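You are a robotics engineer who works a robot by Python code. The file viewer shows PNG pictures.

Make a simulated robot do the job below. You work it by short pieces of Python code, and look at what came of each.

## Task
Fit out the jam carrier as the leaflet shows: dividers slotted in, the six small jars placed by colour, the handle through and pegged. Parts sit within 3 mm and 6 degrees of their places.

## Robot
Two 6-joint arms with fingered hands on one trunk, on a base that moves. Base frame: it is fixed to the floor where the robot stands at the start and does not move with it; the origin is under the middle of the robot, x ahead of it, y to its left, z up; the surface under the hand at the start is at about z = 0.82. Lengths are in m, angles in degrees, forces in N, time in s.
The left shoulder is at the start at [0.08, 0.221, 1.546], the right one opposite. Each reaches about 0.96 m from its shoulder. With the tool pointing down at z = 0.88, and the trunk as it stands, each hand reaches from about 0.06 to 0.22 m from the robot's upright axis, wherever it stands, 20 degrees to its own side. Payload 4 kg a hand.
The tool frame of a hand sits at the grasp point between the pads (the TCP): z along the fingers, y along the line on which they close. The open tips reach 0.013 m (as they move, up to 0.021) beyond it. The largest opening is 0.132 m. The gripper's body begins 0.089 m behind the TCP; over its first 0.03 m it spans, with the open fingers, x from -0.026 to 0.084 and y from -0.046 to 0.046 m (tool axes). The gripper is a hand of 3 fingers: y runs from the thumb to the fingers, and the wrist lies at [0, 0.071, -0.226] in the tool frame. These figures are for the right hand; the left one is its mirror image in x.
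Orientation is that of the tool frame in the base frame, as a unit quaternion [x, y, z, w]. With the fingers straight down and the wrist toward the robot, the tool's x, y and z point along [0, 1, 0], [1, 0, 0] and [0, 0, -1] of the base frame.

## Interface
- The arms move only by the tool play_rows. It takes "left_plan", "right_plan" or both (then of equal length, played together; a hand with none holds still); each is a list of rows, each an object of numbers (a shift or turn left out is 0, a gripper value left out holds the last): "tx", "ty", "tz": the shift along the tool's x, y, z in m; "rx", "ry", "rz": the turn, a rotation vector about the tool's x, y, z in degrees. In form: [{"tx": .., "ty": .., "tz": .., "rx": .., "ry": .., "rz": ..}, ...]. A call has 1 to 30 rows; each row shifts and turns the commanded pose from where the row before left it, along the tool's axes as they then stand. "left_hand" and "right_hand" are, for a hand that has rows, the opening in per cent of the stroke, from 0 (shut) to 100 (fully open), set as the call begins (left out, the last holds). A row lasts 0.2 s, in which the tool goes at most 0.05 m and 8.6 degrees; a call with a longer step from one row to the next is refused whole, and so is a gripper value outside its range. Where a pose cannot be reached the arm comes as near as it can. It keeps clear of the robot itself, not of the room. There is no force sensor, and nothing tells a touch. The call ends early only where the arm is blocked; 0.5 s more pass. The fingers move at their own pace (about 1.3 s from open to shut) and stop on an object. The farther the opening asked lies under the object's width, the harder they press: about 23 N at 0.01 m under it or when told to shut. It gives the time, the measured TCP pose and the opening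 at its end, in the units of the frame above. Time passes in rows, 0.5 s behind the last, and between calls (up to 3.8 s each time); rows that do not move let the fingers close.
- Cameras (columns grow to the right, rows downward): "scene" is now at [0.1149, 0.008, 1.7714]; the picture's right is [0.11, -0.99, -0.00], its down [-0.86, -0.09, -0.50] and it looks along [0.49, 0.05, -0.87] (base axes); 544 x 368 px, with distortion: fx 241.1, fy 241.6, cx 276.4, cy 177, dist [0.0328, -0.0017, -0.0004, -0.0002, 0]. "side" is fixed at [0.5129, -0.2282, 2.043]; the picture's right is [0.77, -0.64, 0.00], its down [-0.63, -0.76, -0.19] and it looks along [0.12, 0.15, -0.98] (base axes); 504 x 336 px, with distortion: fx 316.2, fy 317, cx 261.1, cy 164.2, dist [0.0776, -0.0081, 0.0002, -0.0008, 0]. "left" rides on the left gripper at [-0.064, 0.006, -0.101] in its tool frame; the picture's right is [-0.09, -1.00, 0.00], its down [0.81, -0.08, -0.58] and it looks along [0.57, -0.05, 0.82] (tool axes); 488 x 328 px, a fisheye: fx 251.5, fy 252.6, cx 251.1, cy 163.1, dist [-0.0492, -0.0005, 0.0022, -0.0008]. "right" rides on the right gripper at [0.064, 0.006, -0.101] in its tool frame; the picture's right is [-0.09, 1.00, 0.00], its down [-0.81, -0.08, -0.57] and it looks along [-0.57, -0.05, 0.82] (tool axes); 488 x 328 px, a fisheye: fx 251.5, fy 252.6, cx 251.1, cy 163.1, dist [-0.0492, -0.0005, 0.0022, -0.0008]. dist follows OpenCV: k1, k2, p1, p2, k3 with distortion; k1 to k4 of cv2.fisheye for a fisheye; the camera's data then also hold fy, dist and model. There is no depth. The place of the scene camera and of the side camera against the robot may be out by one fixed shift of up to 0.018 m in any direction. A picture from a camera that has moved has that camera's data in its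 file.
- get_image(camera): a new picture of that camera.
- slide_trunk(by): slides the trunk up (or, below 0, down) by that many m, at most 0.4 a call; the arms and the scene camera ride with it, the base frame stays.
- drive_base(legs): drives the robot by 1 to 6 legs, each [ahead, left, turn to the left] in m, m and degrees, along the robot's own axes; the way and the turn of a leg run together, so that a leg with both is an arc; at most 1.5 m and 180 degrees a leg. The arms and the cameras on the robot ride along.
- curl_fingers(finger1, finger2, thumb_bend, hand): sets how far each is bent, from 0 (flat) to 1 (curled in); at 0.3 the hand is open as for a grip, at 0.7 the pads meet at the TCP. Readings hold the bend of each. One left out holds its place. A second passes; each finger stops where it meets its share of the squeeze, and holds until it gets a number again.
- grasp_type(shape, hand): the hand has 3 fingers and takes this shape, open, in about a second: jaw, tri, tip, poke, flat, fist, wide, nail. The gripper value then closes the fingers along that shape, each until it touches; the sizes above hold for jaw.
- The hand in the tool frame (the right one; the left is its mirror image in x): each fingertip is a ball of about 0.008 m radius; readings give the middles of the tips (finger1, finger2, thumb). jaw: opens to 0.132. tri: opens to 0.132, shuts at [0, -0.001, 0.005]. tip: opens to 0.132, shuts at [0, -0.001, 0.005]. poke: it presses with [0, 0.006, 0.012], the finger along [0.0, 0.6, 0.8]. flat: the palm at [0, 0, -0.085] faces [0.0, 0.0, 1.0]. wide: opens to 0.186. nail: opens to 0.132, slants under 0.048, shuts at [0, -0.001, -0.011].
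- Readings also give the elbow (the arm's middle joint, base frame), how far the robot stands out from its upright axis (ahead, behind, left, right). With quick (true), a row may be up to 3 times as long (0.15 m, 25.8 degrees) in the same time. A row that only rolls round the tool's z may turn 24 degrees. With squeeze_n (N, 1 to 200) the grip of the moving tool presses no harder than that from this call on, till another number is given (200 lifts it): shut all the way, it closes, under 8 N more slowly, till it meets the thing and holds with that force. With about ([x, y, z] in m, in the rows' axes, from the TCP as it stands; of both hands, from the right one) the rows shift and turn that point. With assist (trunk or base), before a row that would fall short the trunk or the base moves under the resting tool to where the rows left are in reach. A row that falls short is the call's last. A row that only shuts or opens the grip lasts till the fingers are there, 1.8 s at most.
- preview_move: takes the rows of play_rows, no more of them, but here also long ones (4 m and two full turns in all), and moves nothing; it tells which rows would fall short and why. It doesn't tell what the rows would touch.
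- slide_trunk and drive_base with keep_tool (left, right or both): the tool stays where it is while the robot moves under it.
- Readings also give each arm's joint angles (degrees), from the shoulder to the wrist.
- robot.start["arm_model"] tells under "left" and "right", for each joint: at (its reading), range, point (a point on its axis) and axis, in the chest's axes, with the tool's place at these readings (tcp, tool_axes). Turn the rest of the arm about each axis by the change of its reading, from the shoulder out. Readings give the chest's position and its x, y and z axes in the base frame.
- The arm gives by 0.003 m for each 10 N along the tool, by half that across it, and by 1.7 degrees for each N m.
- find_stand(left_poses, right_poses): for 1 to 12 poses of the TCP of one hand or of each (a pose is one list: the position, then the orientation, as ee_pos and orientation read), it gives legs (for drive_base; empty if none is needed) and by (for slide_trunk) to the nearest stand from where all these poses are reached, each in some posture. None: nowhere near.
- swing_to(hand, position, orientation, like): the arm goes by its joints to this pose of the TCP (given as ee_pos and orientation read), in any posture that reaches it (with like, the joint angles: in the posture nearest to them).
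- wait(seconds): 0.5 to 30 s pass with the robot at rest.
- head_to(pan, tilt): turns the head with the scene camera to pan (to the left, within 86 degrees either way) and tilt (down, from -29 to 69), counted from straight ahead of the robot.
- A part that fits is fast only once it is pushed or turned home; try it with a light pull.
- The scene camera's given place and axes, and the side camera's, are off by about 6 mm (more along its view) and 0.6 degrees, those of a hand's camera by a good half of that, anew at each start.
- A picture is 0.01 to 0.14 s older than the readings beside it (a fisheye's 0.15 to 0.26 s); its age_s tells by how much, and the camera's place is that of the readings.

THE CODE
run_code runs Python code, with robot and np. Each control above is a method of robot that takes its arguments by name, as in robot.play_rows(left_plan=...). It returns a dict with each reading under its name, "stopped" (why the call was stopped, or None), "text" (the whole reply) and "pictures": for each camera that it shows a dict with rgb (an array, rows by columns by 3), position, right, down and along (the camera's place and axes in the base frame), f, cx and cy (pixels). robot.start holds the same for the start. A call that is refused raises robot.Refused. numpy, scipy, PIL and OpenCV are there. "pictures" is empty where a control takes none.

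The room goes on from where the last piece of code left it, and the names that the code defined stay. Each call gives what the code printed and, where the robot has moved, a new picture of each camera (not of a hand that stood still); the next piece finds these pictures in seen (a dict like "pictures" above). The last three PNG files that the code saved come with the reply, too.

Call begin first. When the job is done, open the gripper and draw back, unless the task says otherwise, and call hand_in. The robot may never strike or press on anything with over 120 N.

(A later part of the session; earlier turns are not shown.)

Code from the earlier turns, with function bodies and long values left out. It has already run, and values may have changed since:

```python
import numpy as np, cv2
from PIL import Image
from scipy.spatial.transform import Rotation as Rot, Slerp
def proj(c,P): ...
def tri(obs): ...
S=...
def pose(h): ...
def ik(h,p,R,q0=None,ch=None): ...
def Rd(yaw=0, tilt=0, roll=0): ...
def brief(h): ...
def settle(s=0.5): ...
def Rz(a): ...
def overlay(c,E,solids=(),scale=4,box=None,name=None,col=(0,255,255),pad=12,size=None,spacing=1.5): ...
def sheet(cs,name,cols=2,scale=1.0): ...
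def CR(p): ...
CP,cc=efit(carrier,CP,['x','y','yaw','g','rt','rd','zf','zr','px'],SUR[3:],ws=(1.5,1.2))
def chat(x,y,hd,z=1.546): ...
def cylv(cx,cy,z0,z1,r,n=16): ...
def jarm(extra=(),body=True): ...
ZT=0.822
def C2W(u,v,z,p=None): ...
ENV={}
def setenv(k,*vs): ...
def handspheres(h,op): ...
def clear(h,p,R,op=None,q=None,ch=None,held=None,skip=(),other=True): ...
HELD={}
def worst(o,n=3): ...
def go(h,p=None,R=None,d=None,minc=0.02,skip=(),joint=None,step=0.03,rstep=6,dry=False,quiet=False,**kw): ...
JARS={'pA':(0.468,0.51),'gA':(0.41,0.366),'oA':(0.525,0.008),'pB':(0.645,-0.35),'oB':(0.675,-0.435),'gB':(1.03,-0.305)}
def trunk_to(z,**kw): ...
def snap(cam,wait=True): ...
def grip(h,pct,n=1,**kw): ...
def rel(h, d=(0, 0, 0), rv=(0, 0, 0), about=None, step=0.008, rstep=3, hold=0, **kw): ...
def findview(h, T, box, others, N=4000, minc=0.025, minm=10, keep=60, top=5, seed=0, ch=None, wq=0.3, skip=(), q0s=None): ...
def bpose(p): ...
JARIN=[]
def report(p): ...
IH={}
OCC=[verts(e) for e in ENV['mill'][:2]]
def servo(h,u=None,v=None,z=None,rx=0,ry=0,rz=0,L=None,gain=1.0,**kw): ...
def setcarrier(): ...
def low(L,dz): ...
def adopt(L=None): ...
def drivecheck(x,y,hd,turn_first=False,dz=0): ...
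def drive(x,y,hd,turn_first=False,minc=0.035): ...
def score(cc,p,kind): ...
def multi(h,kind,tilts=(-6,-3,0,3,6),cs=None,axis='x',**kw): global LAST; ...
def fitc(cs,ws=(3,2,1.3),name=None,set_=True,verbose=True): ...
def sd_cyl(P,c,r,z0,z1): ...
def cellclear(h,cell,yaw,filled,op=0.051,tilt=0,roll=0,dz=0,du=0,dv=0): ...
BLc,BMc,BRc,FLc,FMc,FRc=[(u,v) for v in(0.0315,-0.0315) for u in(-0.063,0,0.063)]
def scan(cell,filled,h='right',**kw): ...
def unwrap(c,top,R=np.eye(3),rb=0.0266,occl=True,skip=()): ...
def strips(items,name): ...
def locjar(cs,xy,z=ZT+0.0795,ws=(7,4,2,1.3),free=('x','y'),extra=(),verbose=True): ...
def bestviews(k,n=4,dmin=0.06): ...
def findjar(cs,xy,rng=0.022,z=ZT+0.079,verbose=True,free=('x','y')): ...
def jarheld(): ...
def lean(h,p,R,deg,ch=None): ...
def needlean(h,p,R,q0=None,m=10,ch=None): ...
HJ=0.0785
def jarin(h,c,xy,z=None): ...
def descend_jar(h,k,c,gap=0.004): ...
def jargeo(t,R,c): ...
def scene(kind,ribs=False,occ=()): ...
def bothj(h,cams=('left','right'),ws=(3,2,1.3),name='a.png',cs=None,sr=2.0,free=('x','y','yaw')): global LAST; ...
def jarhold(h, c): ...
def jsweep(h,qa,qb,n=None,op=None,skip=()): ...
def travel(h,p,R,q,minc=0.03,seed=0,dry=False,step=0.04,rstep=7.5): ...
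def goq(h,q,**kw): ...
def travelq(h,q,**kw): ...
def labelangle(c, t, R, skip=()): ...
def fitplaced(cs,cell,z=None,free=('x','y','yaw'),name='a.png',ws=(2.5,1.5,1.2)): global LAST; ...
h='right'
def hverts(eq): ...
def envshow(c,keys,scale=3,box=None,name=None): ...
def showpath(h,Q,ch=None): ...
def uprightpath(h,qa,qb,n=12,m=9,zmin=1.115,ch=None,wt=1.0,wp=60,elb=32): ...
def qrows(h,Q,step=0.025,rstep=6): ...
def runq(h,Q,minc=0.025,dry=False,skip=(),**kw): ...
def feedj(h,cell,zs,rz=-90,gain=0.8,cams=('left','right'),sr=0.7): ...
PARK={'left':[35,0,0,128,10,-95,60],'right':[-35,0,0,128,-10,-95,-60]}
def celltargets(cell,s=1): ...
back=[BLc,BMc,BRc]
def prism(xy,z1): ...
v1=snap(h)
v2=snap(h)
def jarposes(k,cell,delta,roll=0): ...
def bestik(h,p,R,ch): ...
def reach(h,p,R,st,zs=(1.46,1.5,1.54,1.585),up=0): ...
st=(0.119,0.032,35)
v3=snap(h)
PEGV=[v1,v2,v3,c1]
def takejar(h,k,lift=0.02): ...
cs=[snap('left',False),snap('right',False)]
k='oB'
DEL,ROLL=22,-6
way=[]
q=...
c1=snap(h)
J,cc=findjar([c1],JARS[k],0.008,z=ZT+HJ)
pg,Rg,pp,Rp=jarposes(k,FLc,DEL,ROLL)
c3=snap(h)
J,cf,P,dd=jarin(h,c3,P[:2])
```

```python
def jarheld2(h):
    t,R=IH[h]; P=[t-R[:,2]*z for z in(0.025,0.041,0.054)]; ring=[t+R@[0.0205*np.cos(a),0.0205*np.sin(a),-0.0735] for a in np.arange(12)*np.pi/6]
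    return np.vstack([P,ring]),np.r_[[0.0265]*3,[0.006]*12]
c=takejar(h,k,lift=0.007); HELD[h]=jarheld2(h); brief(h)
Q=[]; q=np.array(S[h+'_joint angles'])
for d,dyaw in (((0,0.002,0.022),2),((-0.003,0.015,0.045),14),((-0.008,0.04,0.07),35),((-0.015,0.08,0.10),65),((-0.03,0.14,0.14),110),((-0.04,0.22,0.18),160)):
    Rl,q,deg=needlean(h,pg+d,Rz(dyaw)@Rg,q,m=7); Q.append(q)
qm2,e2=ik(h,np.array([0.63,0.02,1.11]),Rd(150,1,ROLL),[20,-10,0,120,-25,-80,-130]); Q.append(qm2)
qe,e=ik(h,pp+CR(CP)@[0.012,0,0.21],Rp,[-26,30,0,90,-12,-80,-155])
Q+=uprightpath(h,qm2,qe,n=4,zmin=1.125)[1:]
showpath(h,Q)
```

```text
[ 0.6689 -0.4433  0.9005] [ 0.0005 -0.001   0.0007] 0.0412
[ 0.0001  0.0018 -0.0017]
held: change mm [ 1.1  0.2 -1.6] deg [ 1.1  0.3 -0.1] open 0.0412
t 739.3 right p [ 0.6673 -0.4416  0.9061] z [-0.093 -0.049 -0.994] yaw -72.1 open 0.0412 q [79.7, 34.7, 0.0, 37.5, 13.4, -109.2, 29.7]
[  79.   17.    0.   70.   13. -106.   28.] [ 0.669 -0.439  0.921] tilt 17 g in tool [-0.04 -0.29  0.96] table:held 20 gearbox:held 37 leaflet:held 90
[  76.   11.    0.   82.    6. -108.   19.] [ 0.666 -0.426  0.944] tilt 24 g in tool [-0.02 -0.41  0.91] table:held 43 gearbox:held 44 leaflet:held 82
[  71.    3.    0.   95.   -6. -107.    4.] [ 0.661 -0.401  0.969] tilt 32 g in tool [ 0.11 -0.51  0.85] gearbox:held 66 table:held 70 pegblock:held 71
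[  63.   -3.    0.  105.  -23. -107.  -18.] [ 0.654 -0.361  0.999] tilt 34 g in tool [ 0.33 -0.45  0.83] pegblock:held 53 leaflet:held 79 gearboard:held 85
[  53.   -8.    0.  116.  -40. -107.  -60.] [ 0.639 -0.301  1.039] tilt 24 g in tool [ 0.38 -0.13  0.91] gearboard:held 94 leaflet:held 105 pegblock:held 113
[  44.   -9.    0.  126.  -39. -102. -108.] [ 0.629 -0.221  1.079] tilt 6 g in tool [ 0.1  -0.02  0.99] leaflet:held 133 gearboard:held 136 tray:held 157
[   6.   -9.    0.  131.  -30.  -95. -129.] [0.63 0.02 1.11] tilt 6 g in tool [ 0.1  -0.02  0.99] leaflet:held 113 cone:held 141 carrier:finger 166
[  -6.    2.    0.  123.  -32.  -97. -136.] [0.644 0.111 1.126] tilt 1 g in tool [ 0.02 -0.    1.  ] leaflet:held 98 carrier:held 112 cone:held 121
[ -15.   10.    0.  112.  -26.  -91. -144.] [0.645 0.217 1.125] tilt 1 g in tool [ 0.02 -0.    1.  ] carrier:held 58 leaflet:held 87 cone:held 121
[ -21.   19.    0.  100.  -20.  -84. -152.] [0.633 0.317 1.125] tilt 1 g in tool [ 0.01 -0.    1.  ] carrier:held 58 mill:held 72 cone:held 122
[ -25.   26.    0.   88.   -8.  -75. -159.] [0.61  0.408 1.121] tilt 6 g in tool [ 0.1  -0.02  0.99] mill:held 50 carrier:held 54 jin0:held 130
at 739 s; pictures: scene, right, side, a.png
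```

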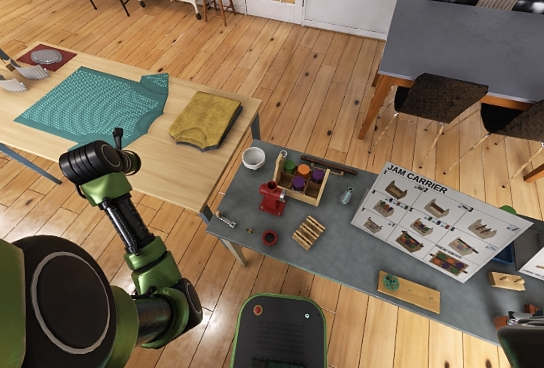

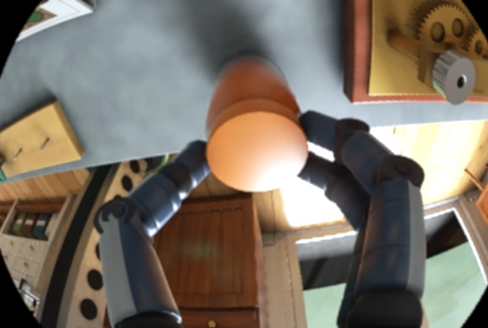

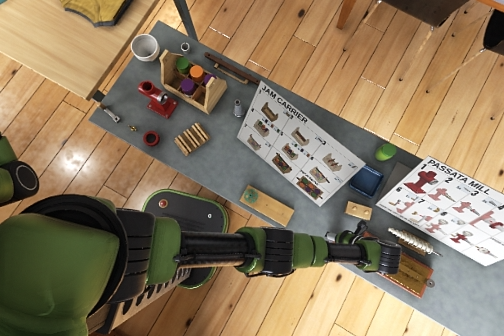

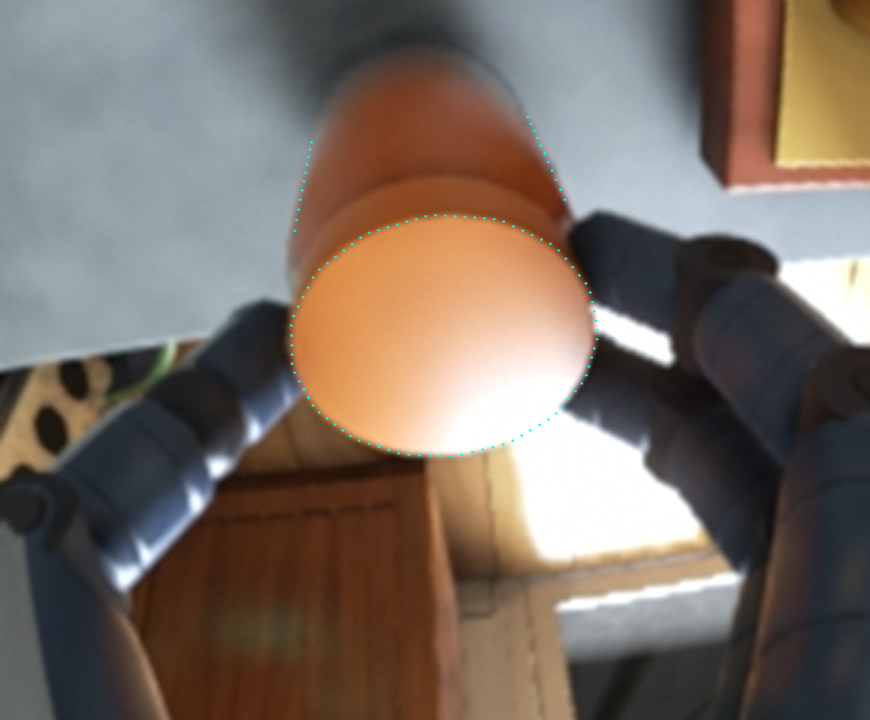

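```python
runq(h,Q[:4],minc=0.02,step=0.012,rstep=4,skip=('table',))
runq(h,Q[4:])
c=snap(h); ih,a1=jarhold(h,c); Image.fromarray(a1).save('a.png')
OCC.append(cylv(*pose(h)[0][:2],pose(h)[0][2]-0.08,pose(h)[0][2],0.03)); fitc([c],name='b.png'); OCC.pop()
pg,Rg,pp,Rp=jarposes(k,FLc,DEL,ROLL)
T=[C2W(FLc[0]+du,FLc[1]+dv,0.887) for du,dv in((-.027,-.029),(.027,-.029))]+[C2W(FLc[0]+0.01,FLc[1]-0.026,z) for z in(0.89,0.91,0.93,0.96)]+[C2W(FLc[0]-0.02,FLc[1]-0.02,z) for z in(0.90,0.93)]+[C2W(FLc[0]+0.026,FLc[1],z) for z in(0.92,0.95)]
V=findview('left',T,[(-0.25,0.14),(-0.30,-0.08),(0.93,1.14)],[(pp+[0,0,0.19],Rp),(pp,Rp),(pp+[0,0,0.068],Rp)],N=12000,minc=0.033,seed=1,top=8)
```

```text
rows 23 gearbox:ftip 37 pegblock:held 49 leaflet:held 64
t 744.9 right p [ 0.6575 -0.3597  0.9992] z [ 0.399 -0.394 -0.828] yaw -3.4 open 0.0413 q [63.0, -3.0, 0.0, 105.1, -22.2, -107.4, -18.1]
rows 46 pegblock:held 50 carrier:held 53 mill:held 53
t 756.0 right p [0.6076 0.4145 1.1147] z [-0.08   0.07  -0.994] yaw -139.1 open 0.0407 q [-25.2, 25.6, 0.0, 88.1, -7.9, -74.9, -159.1]
held: change mm [ 2.3 -1.3 -1.6] deg [-0.9 -0.3  0.1] open 0.0407
carrier 0.6554 0.3694 18.41 d mm 0.2 -0.1 dyaw -0.16
0 s 0.61 xxxxxxxxxx cam [ 0.134 -0.2    0.998] [-41.  -6.   0.  76.   1. -19.  40.] carrier:ttip 34 rack:thumb 46
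1 s 0.61 xxxxxxxxxx cam [ 0.124 -0.219  0.987] [-45.  -9.   0.  81. -34. -31.  61.] carrier:ttip 45 mill:finger 48
2 s 0.44 xxxxxxxxxx cam [ 0.132 -0.239  0.981] [-51.  -8.   0.  72. -71. -21. 121.] rack:thumb 36 mill:finger 39
3 s 0.39 xxxxxxxxx. cam [ 0.131 -0.23   0.989] [-46. -10.   0.  86. -18. -42.  49.] other: 42 rack:thumb 44
4 s 0.38 .xxxxxxxxx cam [ 0.099 -0.211  1.048] [-38. -11.   0.  82.  18.  -6.  32.] other: 35 mill:finger 37
5 s 0.25 .xxxx.xxxx cam [-0.228 -0.136  1.085] [ 10.  -2.   0.  81.  99. -58.  47.] carrier:ttip 35 other: 35
6 s 0.24 .xxxx.xxxx cam [-0.25  -0.133  1.107] [  2.   2.   0. 100.  30. -54. 148.] mill:ftip 35 carrier:thumb 57
7 s 0.22 .xxxx.xxxx cam [-0.247 -0.087  1.123] [  7.   4.   0.  90.  65. -56.  92.] other: 43 carrier:ttip 48
at 756 s; pictures: scene, right, side, a.png, b.png
```

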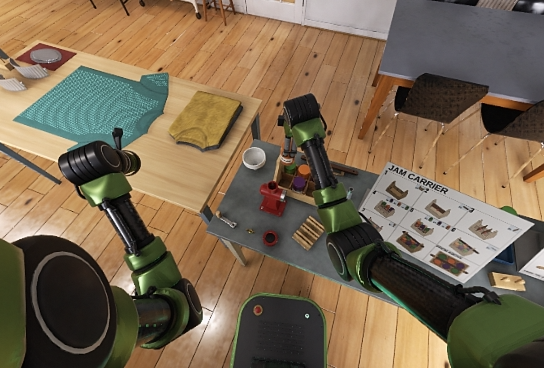

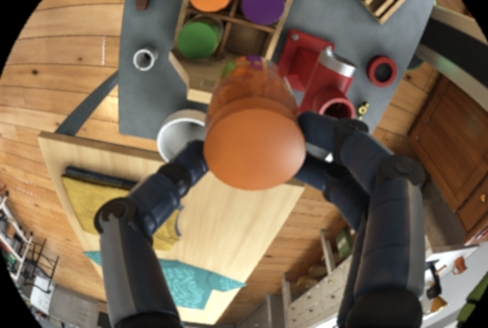

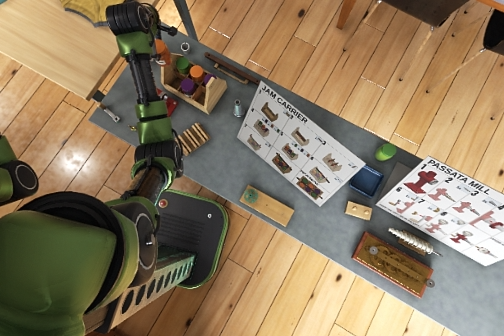

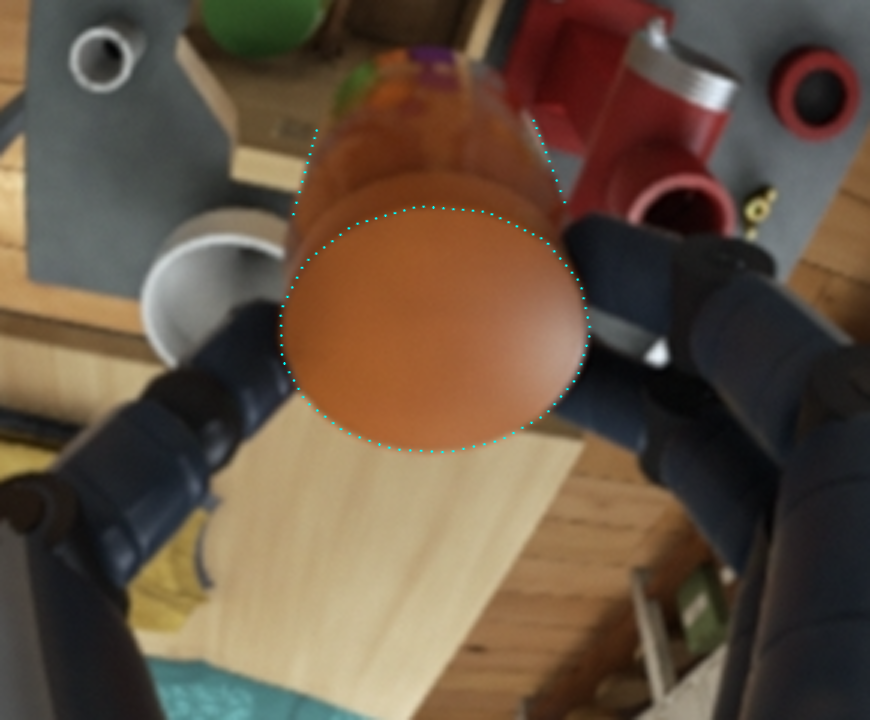

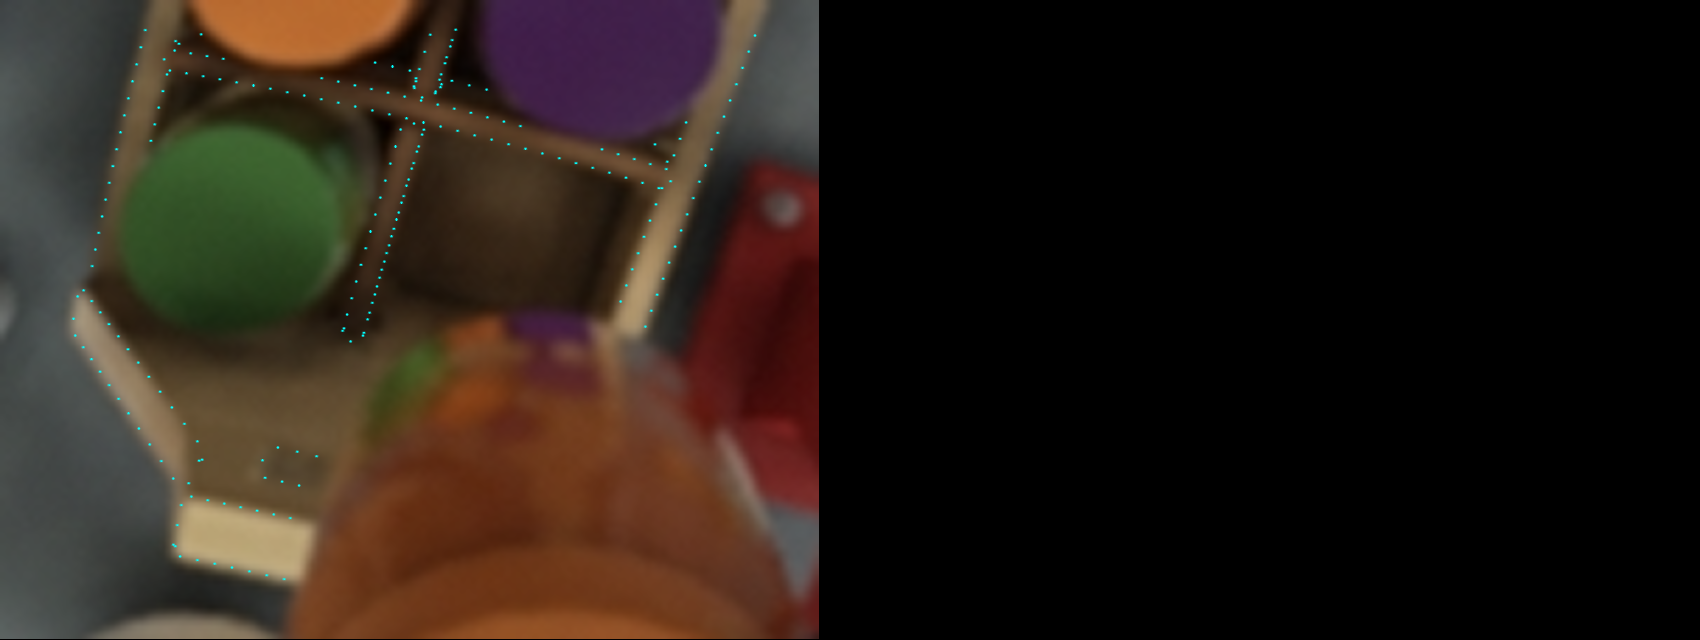

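```python
IH[h]=(IH[h][0]+[0.001,-0.0013,-0.0005],Rot.from_rotvec([-0.9,0,0],degrees=True).as_matrix()@IH[h][1]); HELD[h]=jarheld2(h)
travel('left',*V[1])
go(h,pp+CR(CP)@[0.014,0,0.175],Rp,minc=0.01,step=0.02)
go(h,pp+CR(CP)@[0.013,0,0.10],Rp,minc=0.008,step=0.015)
L=bothj(h,sr=1.2)
t,R=bpose(L['p']); im=labelangle(L['cc'][0],t,R,skip=('carrier',)); strips([(k,im)],'b.png')
```

```text
left t 762 [0.5536 0.2785 0.9663] err [-1.3  0.2  3.4] 0.2 deg q [-45.  -9.   0.  81. -34. -31.  61.] m 33 err 0 | other:finger/arm 42 carrier:ttip 45 mill:finger 48
right t 763 [0.61   0.406  1.0866] err [-0.5 -0.4  0.4] 0.0 deg q [ -24.   24.    0.   85.   -8.  -71. -159.] m 13 err 0 | carrier:held 19 mill:held 46 other:held/ftip 88
right t 765 [0.6092 0.4068 1.0114] err [-1.  -0.6  0.2] 0.0 deg q [ -25.   23.    0.   75.   -9.  -59. -157.] m 13 err 0 | carrier:held 16 jin2:held 21 jin3:held 21
part in carrier: u -47.8 v -29.5 z 1014.6 mm | rx -1.21 ry -0.32 rz -89.97
  foot mm [-49.5 -30.  936.2] | carrier d -0.3 -0.3 0.06 | in hand change mm [ 1.  -0.3 -0.6] deg [ 0.9 -1.3 -0.1] open 0.0408
label edges: rise 107 (33) fall 58 (-70) -> middle by rise 162, by fall 3
at 766 s; pictures: scene, right, left, side, a.png, b.png
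```

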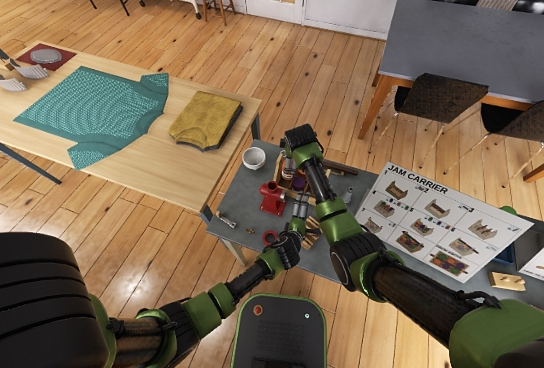

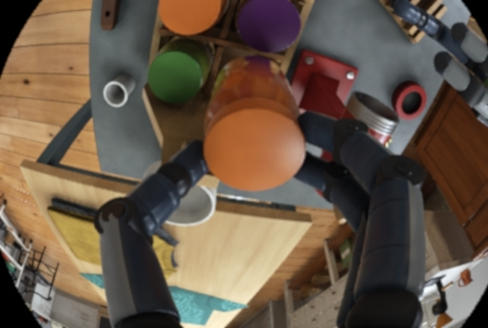

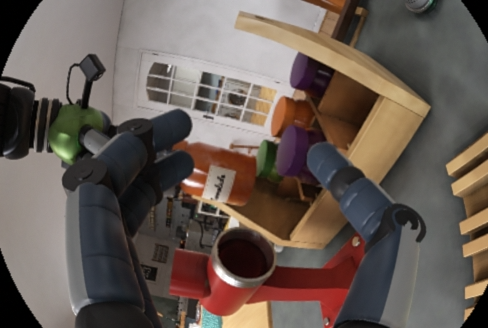

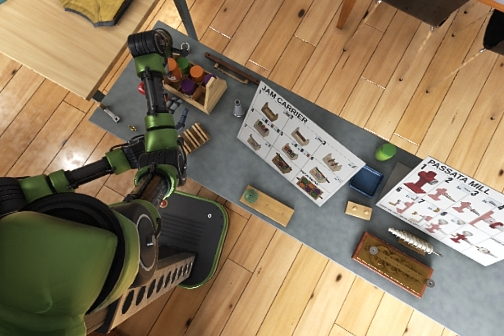

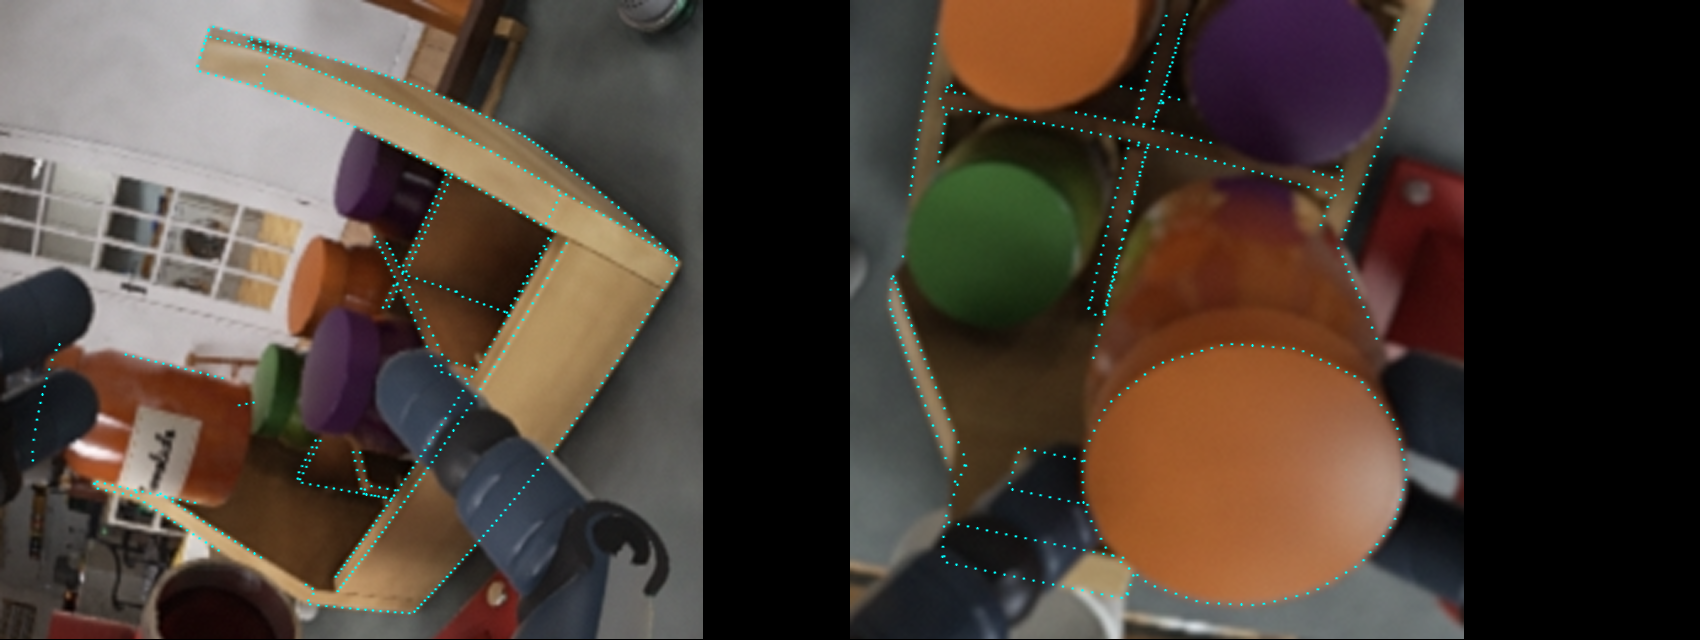

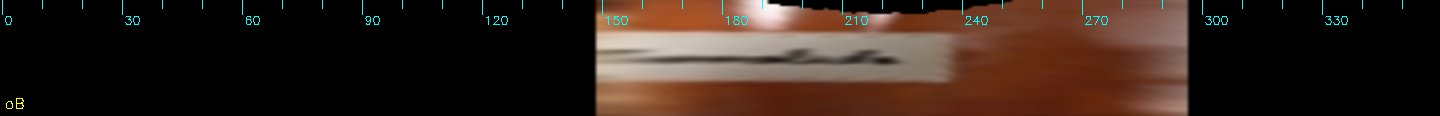

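```python
adopt(); IH[h]=((L['ih'][0]+IH[h][0])/2,IH[h][1])
L=bothj(h,sr=0.8,cs=L['cs'],name=None)
servo(h,-0.058,-0.032,1.003,rx=None,ry=None,rz=-90.5,step=0.005)
L=bothj(h,sr=1.0,name=None)
servo(h,-0.060,-0.032,0.975,rx=None,ry=None,rz=-90.5,step=0.008)
L=bothj(h,sr=1.2); print(worst(clear(h,*pose(h))))
```

```text
part in carrier: u -47.8 v -29.5 z 1014.7 mm | rx -1.12 ry -0.35 rz -89.97
  foot mm [-49.4 -30.  936.2] | carrier d 0.0 -0.0 -0.00 | in hand change mm [ 0.5 -0.1 -0.4] deg [ 0.9 -1.2 -0.1] open 0.0408
  -> move mm (u,v,z) [-10.2  -2.5 -11.7] rot [ 0.    0.   -0.53]
part in carrier: u -57.0 v -32.6 z 1003.3 mm | rx -0.52 ry -1.65 rz -90.46
  foot mm [-57.7 -34.8 924.8] | carrier d -0.4 -0.1 -0.04 | in hand change mm [ 0.6  0.  -0.4] deg [-0.5 -1.2  0. ] open 0.0408
  -> move mm (u,v,z) [ -3.    0.6 -28.3] rot [ 0.    0.   -0.04]
part in carrier: u -59.2 v -32.1 z 974.5 mm | rx -0.00 ry -0.91 rz -90.54
  foot mm [-59.2 -33.4 896. ] | carrier d -0.5 0.1 0.04 | in hand change mm [ 1.2  0.1 -1.3] deg [-0.1 -0.4 -0. ] open 0.0406
carrier:thumb 5 mill:finger 15 jin3:ftip 46
at 769 s; pictures: scene, right, side, a.png
```

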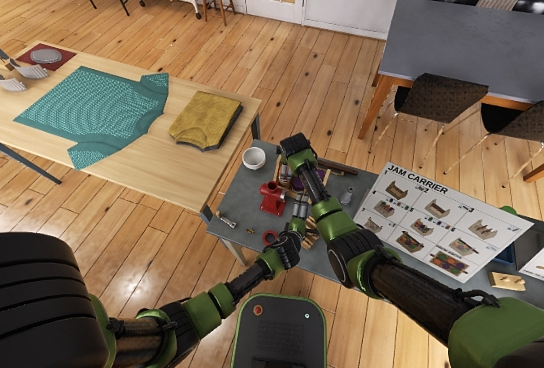

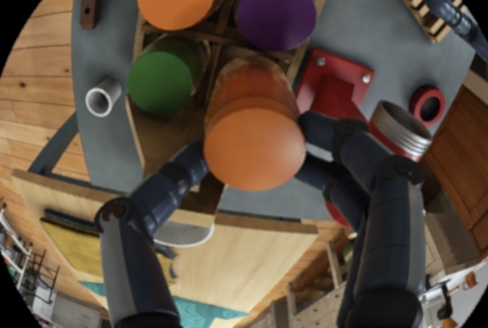

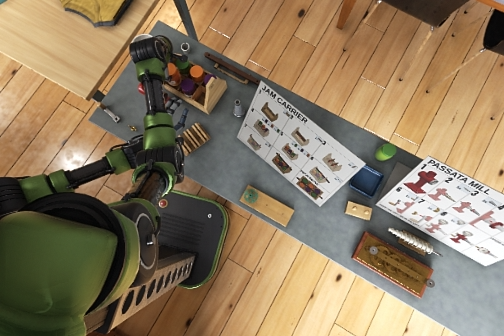

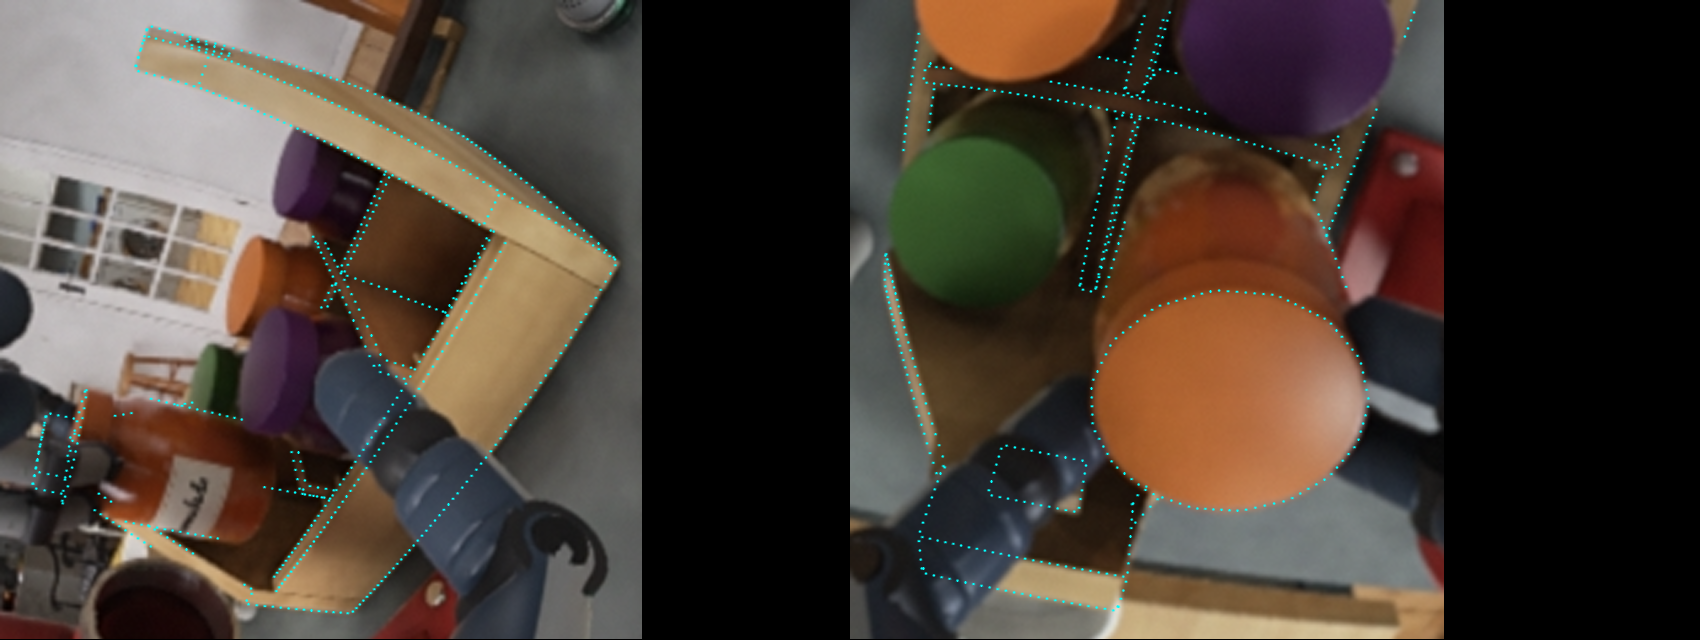

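```python
adopt(); IH[h]=((L['ih'][0]+IH[h][0])/2,IH[h][1])
tg=(-0.0623,-0.0319)
ok=feedj(h,tg,[0.969],gain=0.9,rz=-90.5,sr=1.0)
print(worst(clear(h,*pose(h))))
if ok and abs(LAST['foot'][0]-tg[0])<0.0013 and abs(LAST['foot'][1]-tg[1])<0.0013: feedj(h,tg,[0.96,0.948,0.936],rz=-90.5,sr=1.0)
print(worst(clear(h,*pose(h))))
```

```text
-> move mm (u,v,z) [-2.8  0.9 -5.5] rot [0.   0.   0.04]
part in carrier: u -61.7 v -31.3 z 969.6 mm | rx 0.23 ry -1.04 rz -90.47
  foot mm [-61.4 -32.7 891.1] | carrier d 0.8 -0.1 -0.07 | in hand change mm [ 0.6  0.1 -0.8] deg [-0.1 -0.2  0. ] open 0.0406
carrier:thumb 3 mill:finger 16 jin3:ftip 41
  -> move mm (u,v,z) [-0.6  0.2 -9.6] rot [ 0.    0.   -0.03]
part in carrier: u -62.6 v -31.3 z 959.7 mm | rx -0.27 ry -0.86 rz -90.39
  foot mm [-62.9 -32.4 881.2] | carrier d 0.4 -0.6 -0.08 | in hand change mm [ 0.5  0.1 -0.5] deg [ 0.2 -0.6 -0. ] open 0.0406
  -> move mm (u,v,z) [  0.4   0.1 -11.7] rot [-0.    0.   -0.11]
part in carrier: u -62.9 v -31.2 z 949.2 mm | rx 0.04 ry -0.79 rz -90.39
  foot mm [-62.8 -32.3 870.7] | carrier d -0.1 -0.3 -0.05 | in hand change mm [ 0.6  0.1 -0.7] deg [ 0.1 -0.3 -0. ] open 0.0406
  -> move mm (u,v,z) [  0.4  -0.  -13.2] rot [-0.    0.   -0.11]
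part in carrier: u -62.7 v -30.8 z 935.4 mm | rx -0.19 ry -0.88 rz -90.57
  foot mm [-63.  -32.  856.9] | carrier d 0.3 0.2 0.01 | in hand change mm [ 0.7  0.  -0.7] deg [ 0.2 -0.5 -0. ] open 0.0404
carrier:thumb 0 jin2:ttip 7 mill:finger 11
at 775 s; pictures: scene, right, side, a.png
```

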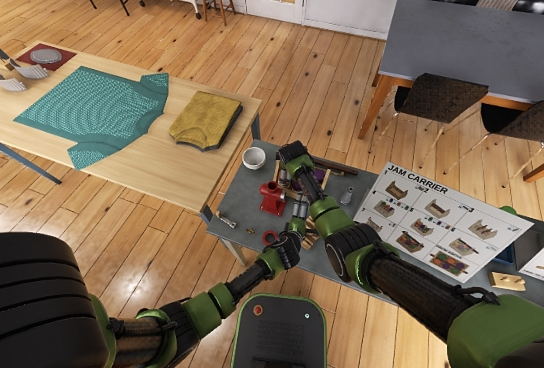

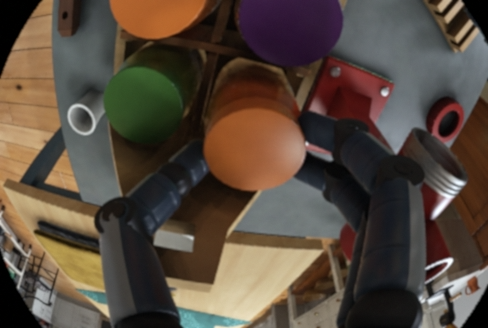

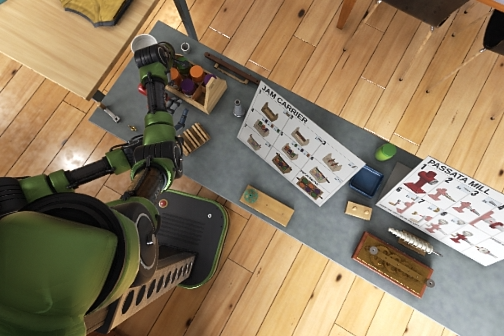

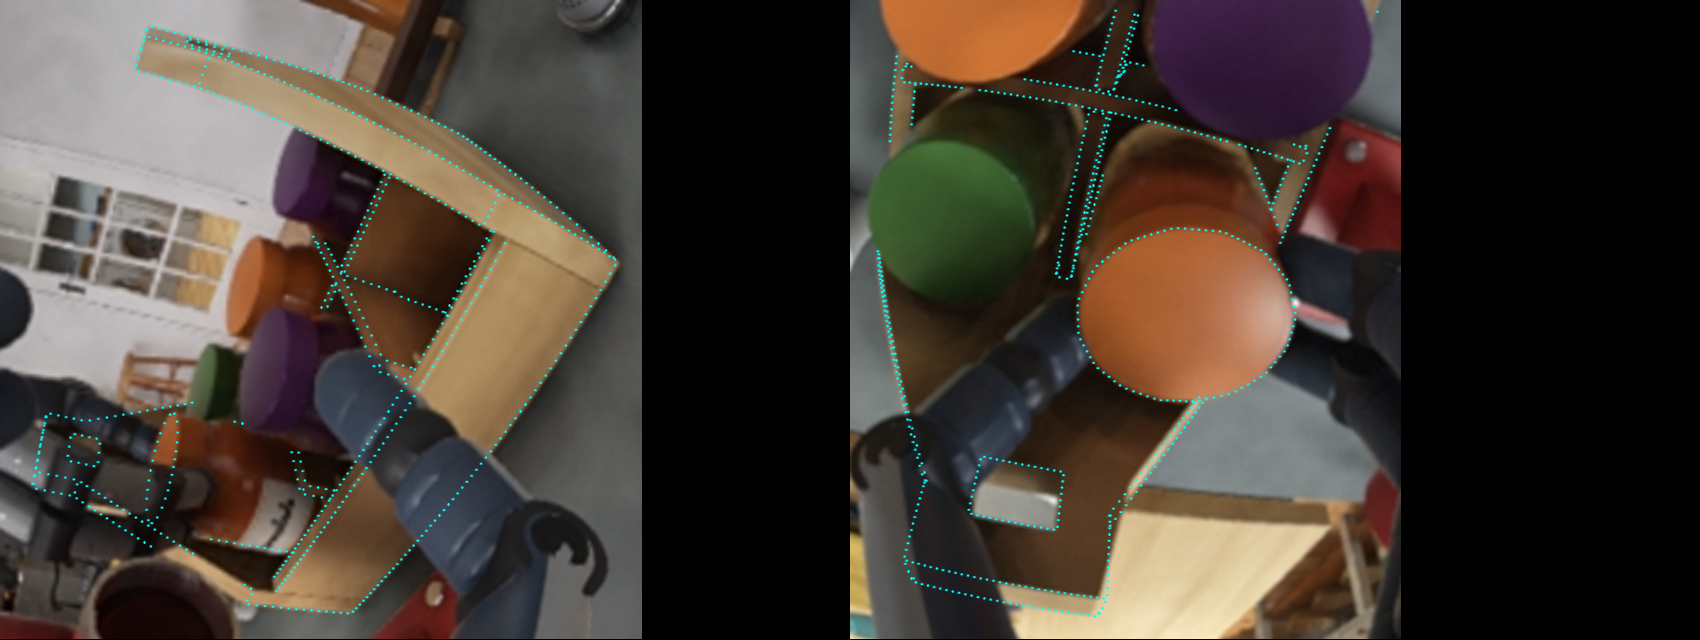

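```python
def jarclear(h,u,v,z,rx,ry,rz,op,filled,ih=None):
    ih=ih or IH[h]; Rj=CR(CP)@Rot.from_euler('xyz',[rx,ry,rz],degrees=True).as_matrix(); R=Rj@ih[1].T; p=C2W(u,v,z)-R@ih[0]
    P,r,nm=handspheres(h,op); P=P@R.T+p; o={}
    for k_ in('carrier','mill','in0','in1','in2'):
        d=np.min([(P@e[:,:3].T+e[:,3]).max(1) for e in ENV[k_]],0)-r; i=d.argmin(); o[k_]=(d[i],nm[i])
    for j,f in enumerate(filled):
        d=np.minimum(sd_cyl(P,C2W(*f,0),0.0245,0.89,0.913),sd_cyl(P,C2W(*f,0),0.0265,0.83,0.893))-r; i=d.argmin(); o['jar%d'%j]=(d[i],nm[i])
    return ' '.join('%s:%s %.1f'%(k_,v[1],v[0]*1000) for k_,v in sorted(o.items(),key=lambda kv:kv[1][0])[:3])
print(IH[h][0],LAST['ih'][0])
for rz in (-90.5,-92,-93.5):
    for op in (0.0405,0.0485):
        print(rz,op,jarclear(h,-0.0623,-0.0323,0.9145,0,0,rz,op,[(-0.0635,0.031),FMc],LAST['ih']))
```

```text
[ 0.0022  0.0004 -0.0032] [ 0.0028  0.0005 -0.0039]
-90.5 0.0405 carrier:thumb 0.4 jar0:ttip 3.6 mill:finger 9.1
-90.5 0.0485 carrier:thumb -0.3 jar0:ttip 1.7 mill:finger 7.1
-92 0.0405 carrier:thumb 1.8 jar0:ttip 3.0 mill:finger 9.0
-92 0.0485 jar0:ttip 1.0 carrier:thumb 1.1 mill:finger 6.9
-93.5 0.0405 jar0:ttip 2.4 carrier:thumb 3.1 mill:finger 8.8
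-93.5 0.0485 jar0:ttip 0.3 carrier:thumb 2.5 mill:finger 6.8
at 775 s; pictures: none, as the robot has not moved
```

```python
IH[h]=(LAST['ih'][0],IH[h][1]); tg=(-0.0622,-0.0322)
servo(h,tg[0],tg[1],0.933,rx=0,ry=0,rz=-92.5,step=0.003)
L=bothj(h,ws=(2,1.3),sr=1.0,name=None)
feedj(h,tg,[0.924,0.9155],rz=-92.5,sr=1.0); print(worst(clear(h,*pose(h))))
```

```text
-> move mm (u,v,z) [ 0.5 -1.4 -2.4] rot [ 0.87 -0.22 -1.93]
part in carrier: u -61.9 v -32.5 z 933.3 mm | rx 0.24 ry 0.07 rz -92.62
  foot mm [-61.5 -32.4 854.8] | carrier d 0.5 -0.1 0.01 | in hand change mm [ 0.2  0.  -0.2] deg [-0.  -0.6 -0. ] open 0.0404
  -> move mm (u,v,z) [-0.4  0.2 -9.3] rot [ 0.   -0.    0.12]
part in carrier: u -61.8 v -32.2 z 924.0 mm | rx 0.17 ry 0.05 rz -92.64
  foot mm [-61.6 -32.2 845.5] | carrier d 0.4 0.1 0.00 | in hand change mm [ 0.2  0.  -0.2] deg [ 0.1 -0.6 -0. ] open 0.0404
  -> move mm (u,v,z) [-0.4  0.  -8.5] rot [0.   0.   0.14]
part in carrier: u -62.1 v -32.2 z 915.5 mm | rx 0.30 ry -0.03 rz -92.61
  foot mm [-61.7 -32.3 837. ] | carrier d 0.2 0.1 0.04 | in hand change mm [ 0.4  0.  -0.4] deg [-0.  -0.5 -0. ] open 0.0404
jin2:ttip 2 carrier:thumb 2 mill:finger 9
at 778 s; pictures: scene, right, side, a.png
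```

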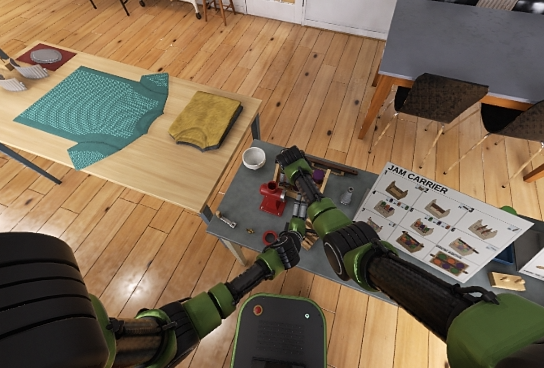

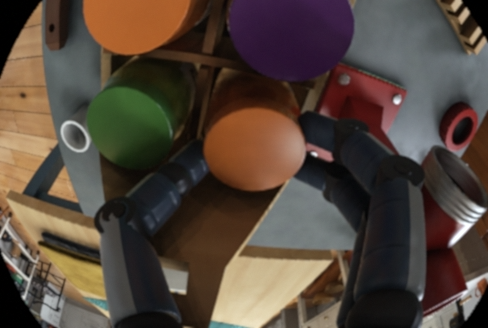

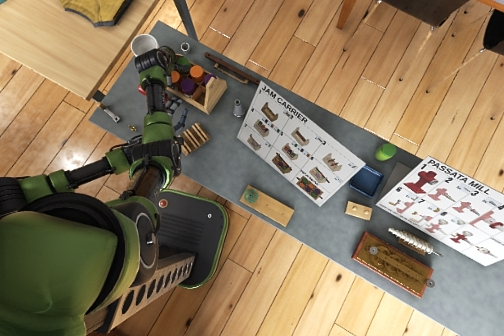

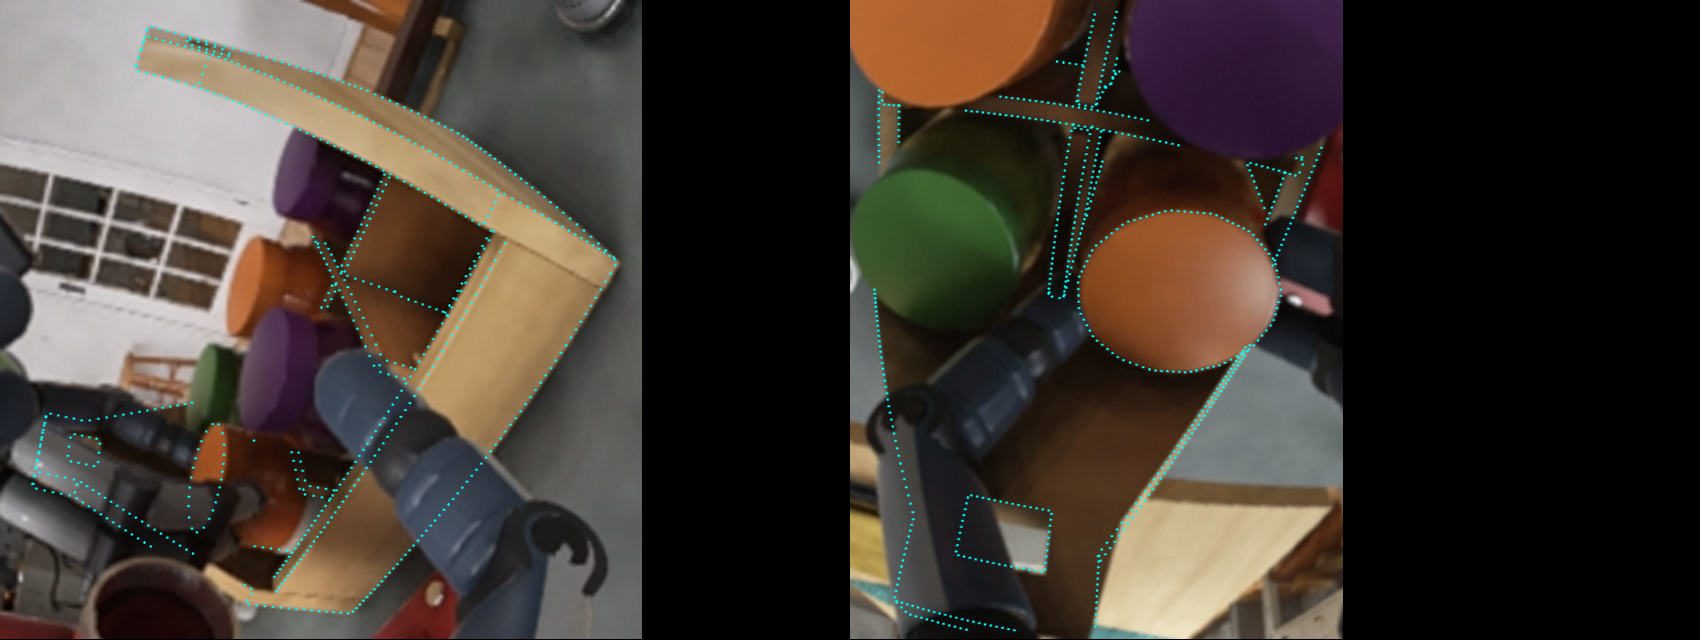

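```python
rel(h,[0,0,-0.0018],step=0.002)
grip(h,37,3); HELD.pop(h); print(S[h+'_opening'])
cr=[snap('left'),snap('right',False)]
fitplaced(cr,FLc,name=None)
rel(h,[0,0,0.008],step=0.003)
rel(h,CR(CP)@[0.002,0,0.012],step=0.004)
go(h,d=CR(CP)@[0.014,0,0.09],minc=0.001,step=0.015)
settle(); cs=[snap('left',False),snap('right',False)]
fitplaced(cs,FLc)
```

```text
0.0487
jar top in carrier mm [-65.3 -32.5 912.5] off [-2.3 -1. ] | carrier 0.6552 0.3692 18.51
right t 786 [0.6096 0.4068 1.0195] err [ 1.  -0.1 -1.2] 0.0 deg q [ -25.   22.    0.   77.  -12.  -61. -153.] m 19 err 0 | carrier:thumb 2 jin2:ttip 7 mill:finger 8
jar top in carrier mm [-64.3 -32.3 913.3] off [-1.3 -0.8] | carrier 0.6553 0.3692 18.43
at 786 s; pictures: scene, right, side, a.png
```

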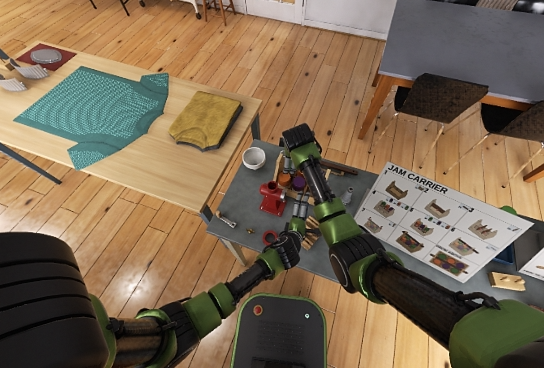

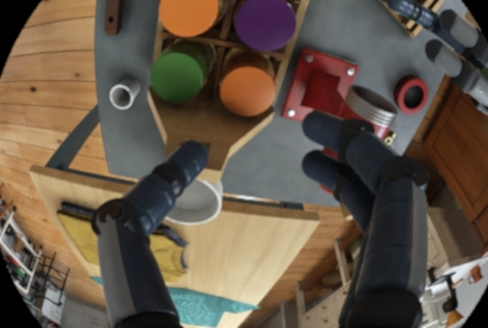

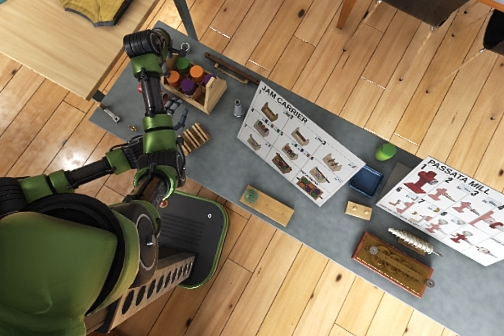

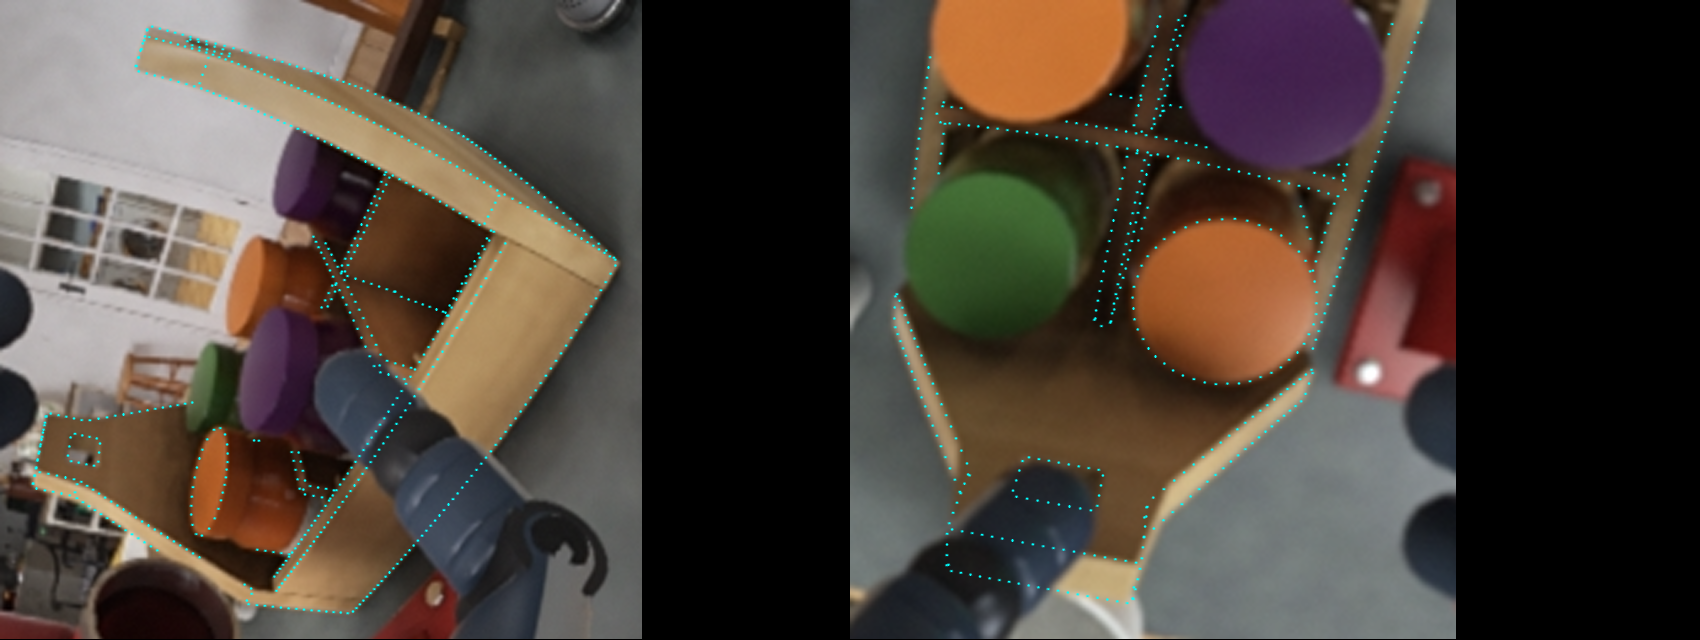

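```python
adopt(); JARIN.append(FLc); setcarrier()
go(h,d=CR(CP)@[0.03,0,0.10],minc=0.005)
travelq('left',PARK['left'])
k='gB'; cs=[v1,v2,PEGV[3],PEGV[4]]
J,cc=findjar(cs,JARS[k],0.03,z=ZT+HJ); 
ims=[]
for c in cc:
    uv=proj(c,[J['x'],J['y'],0.86]); ims.append(overlay(c,*jarm()(J,c),box=(int(uv[0]-35),int(uv[1]-35),int(uv[0]+35),int(min(328,uv[1]+35))),size=(420,420),spacing=2))
sheet(ims,'a.png',4)
strips([(k+str(i),unwrap(c,[J['x'],J['y'],ZT+HJ],occl=False)[0]) for i,c in enumerate(cc)],'b.png')
```

```text
right t 787 [0.6197 0.3773 1.1187] err [ 0.6 -1.3 -0.9] 0.0 deg q [ -23.   23.    0.   93.   -9.  -77. -159.] m 13 err 0 | carrier:ttip 22 mill:finger 27 other:finger/ftip 63
left t 793 [0.1889 0.733  1.1998] err [ 1.9 -0.9 -0.1] 0.2 deg q [ 35.   0.   0. 128.  10. -95.  60.] m 19 err 0 | other:cam/arm 41 mill:thumb 55 carrier:ttip 122
n 59 med px 0.62 x=1.0374(0.0018) y=-0.3135(0.0006)
at 793 s; pictures: scene, right, left, side, a.png, b.png
```

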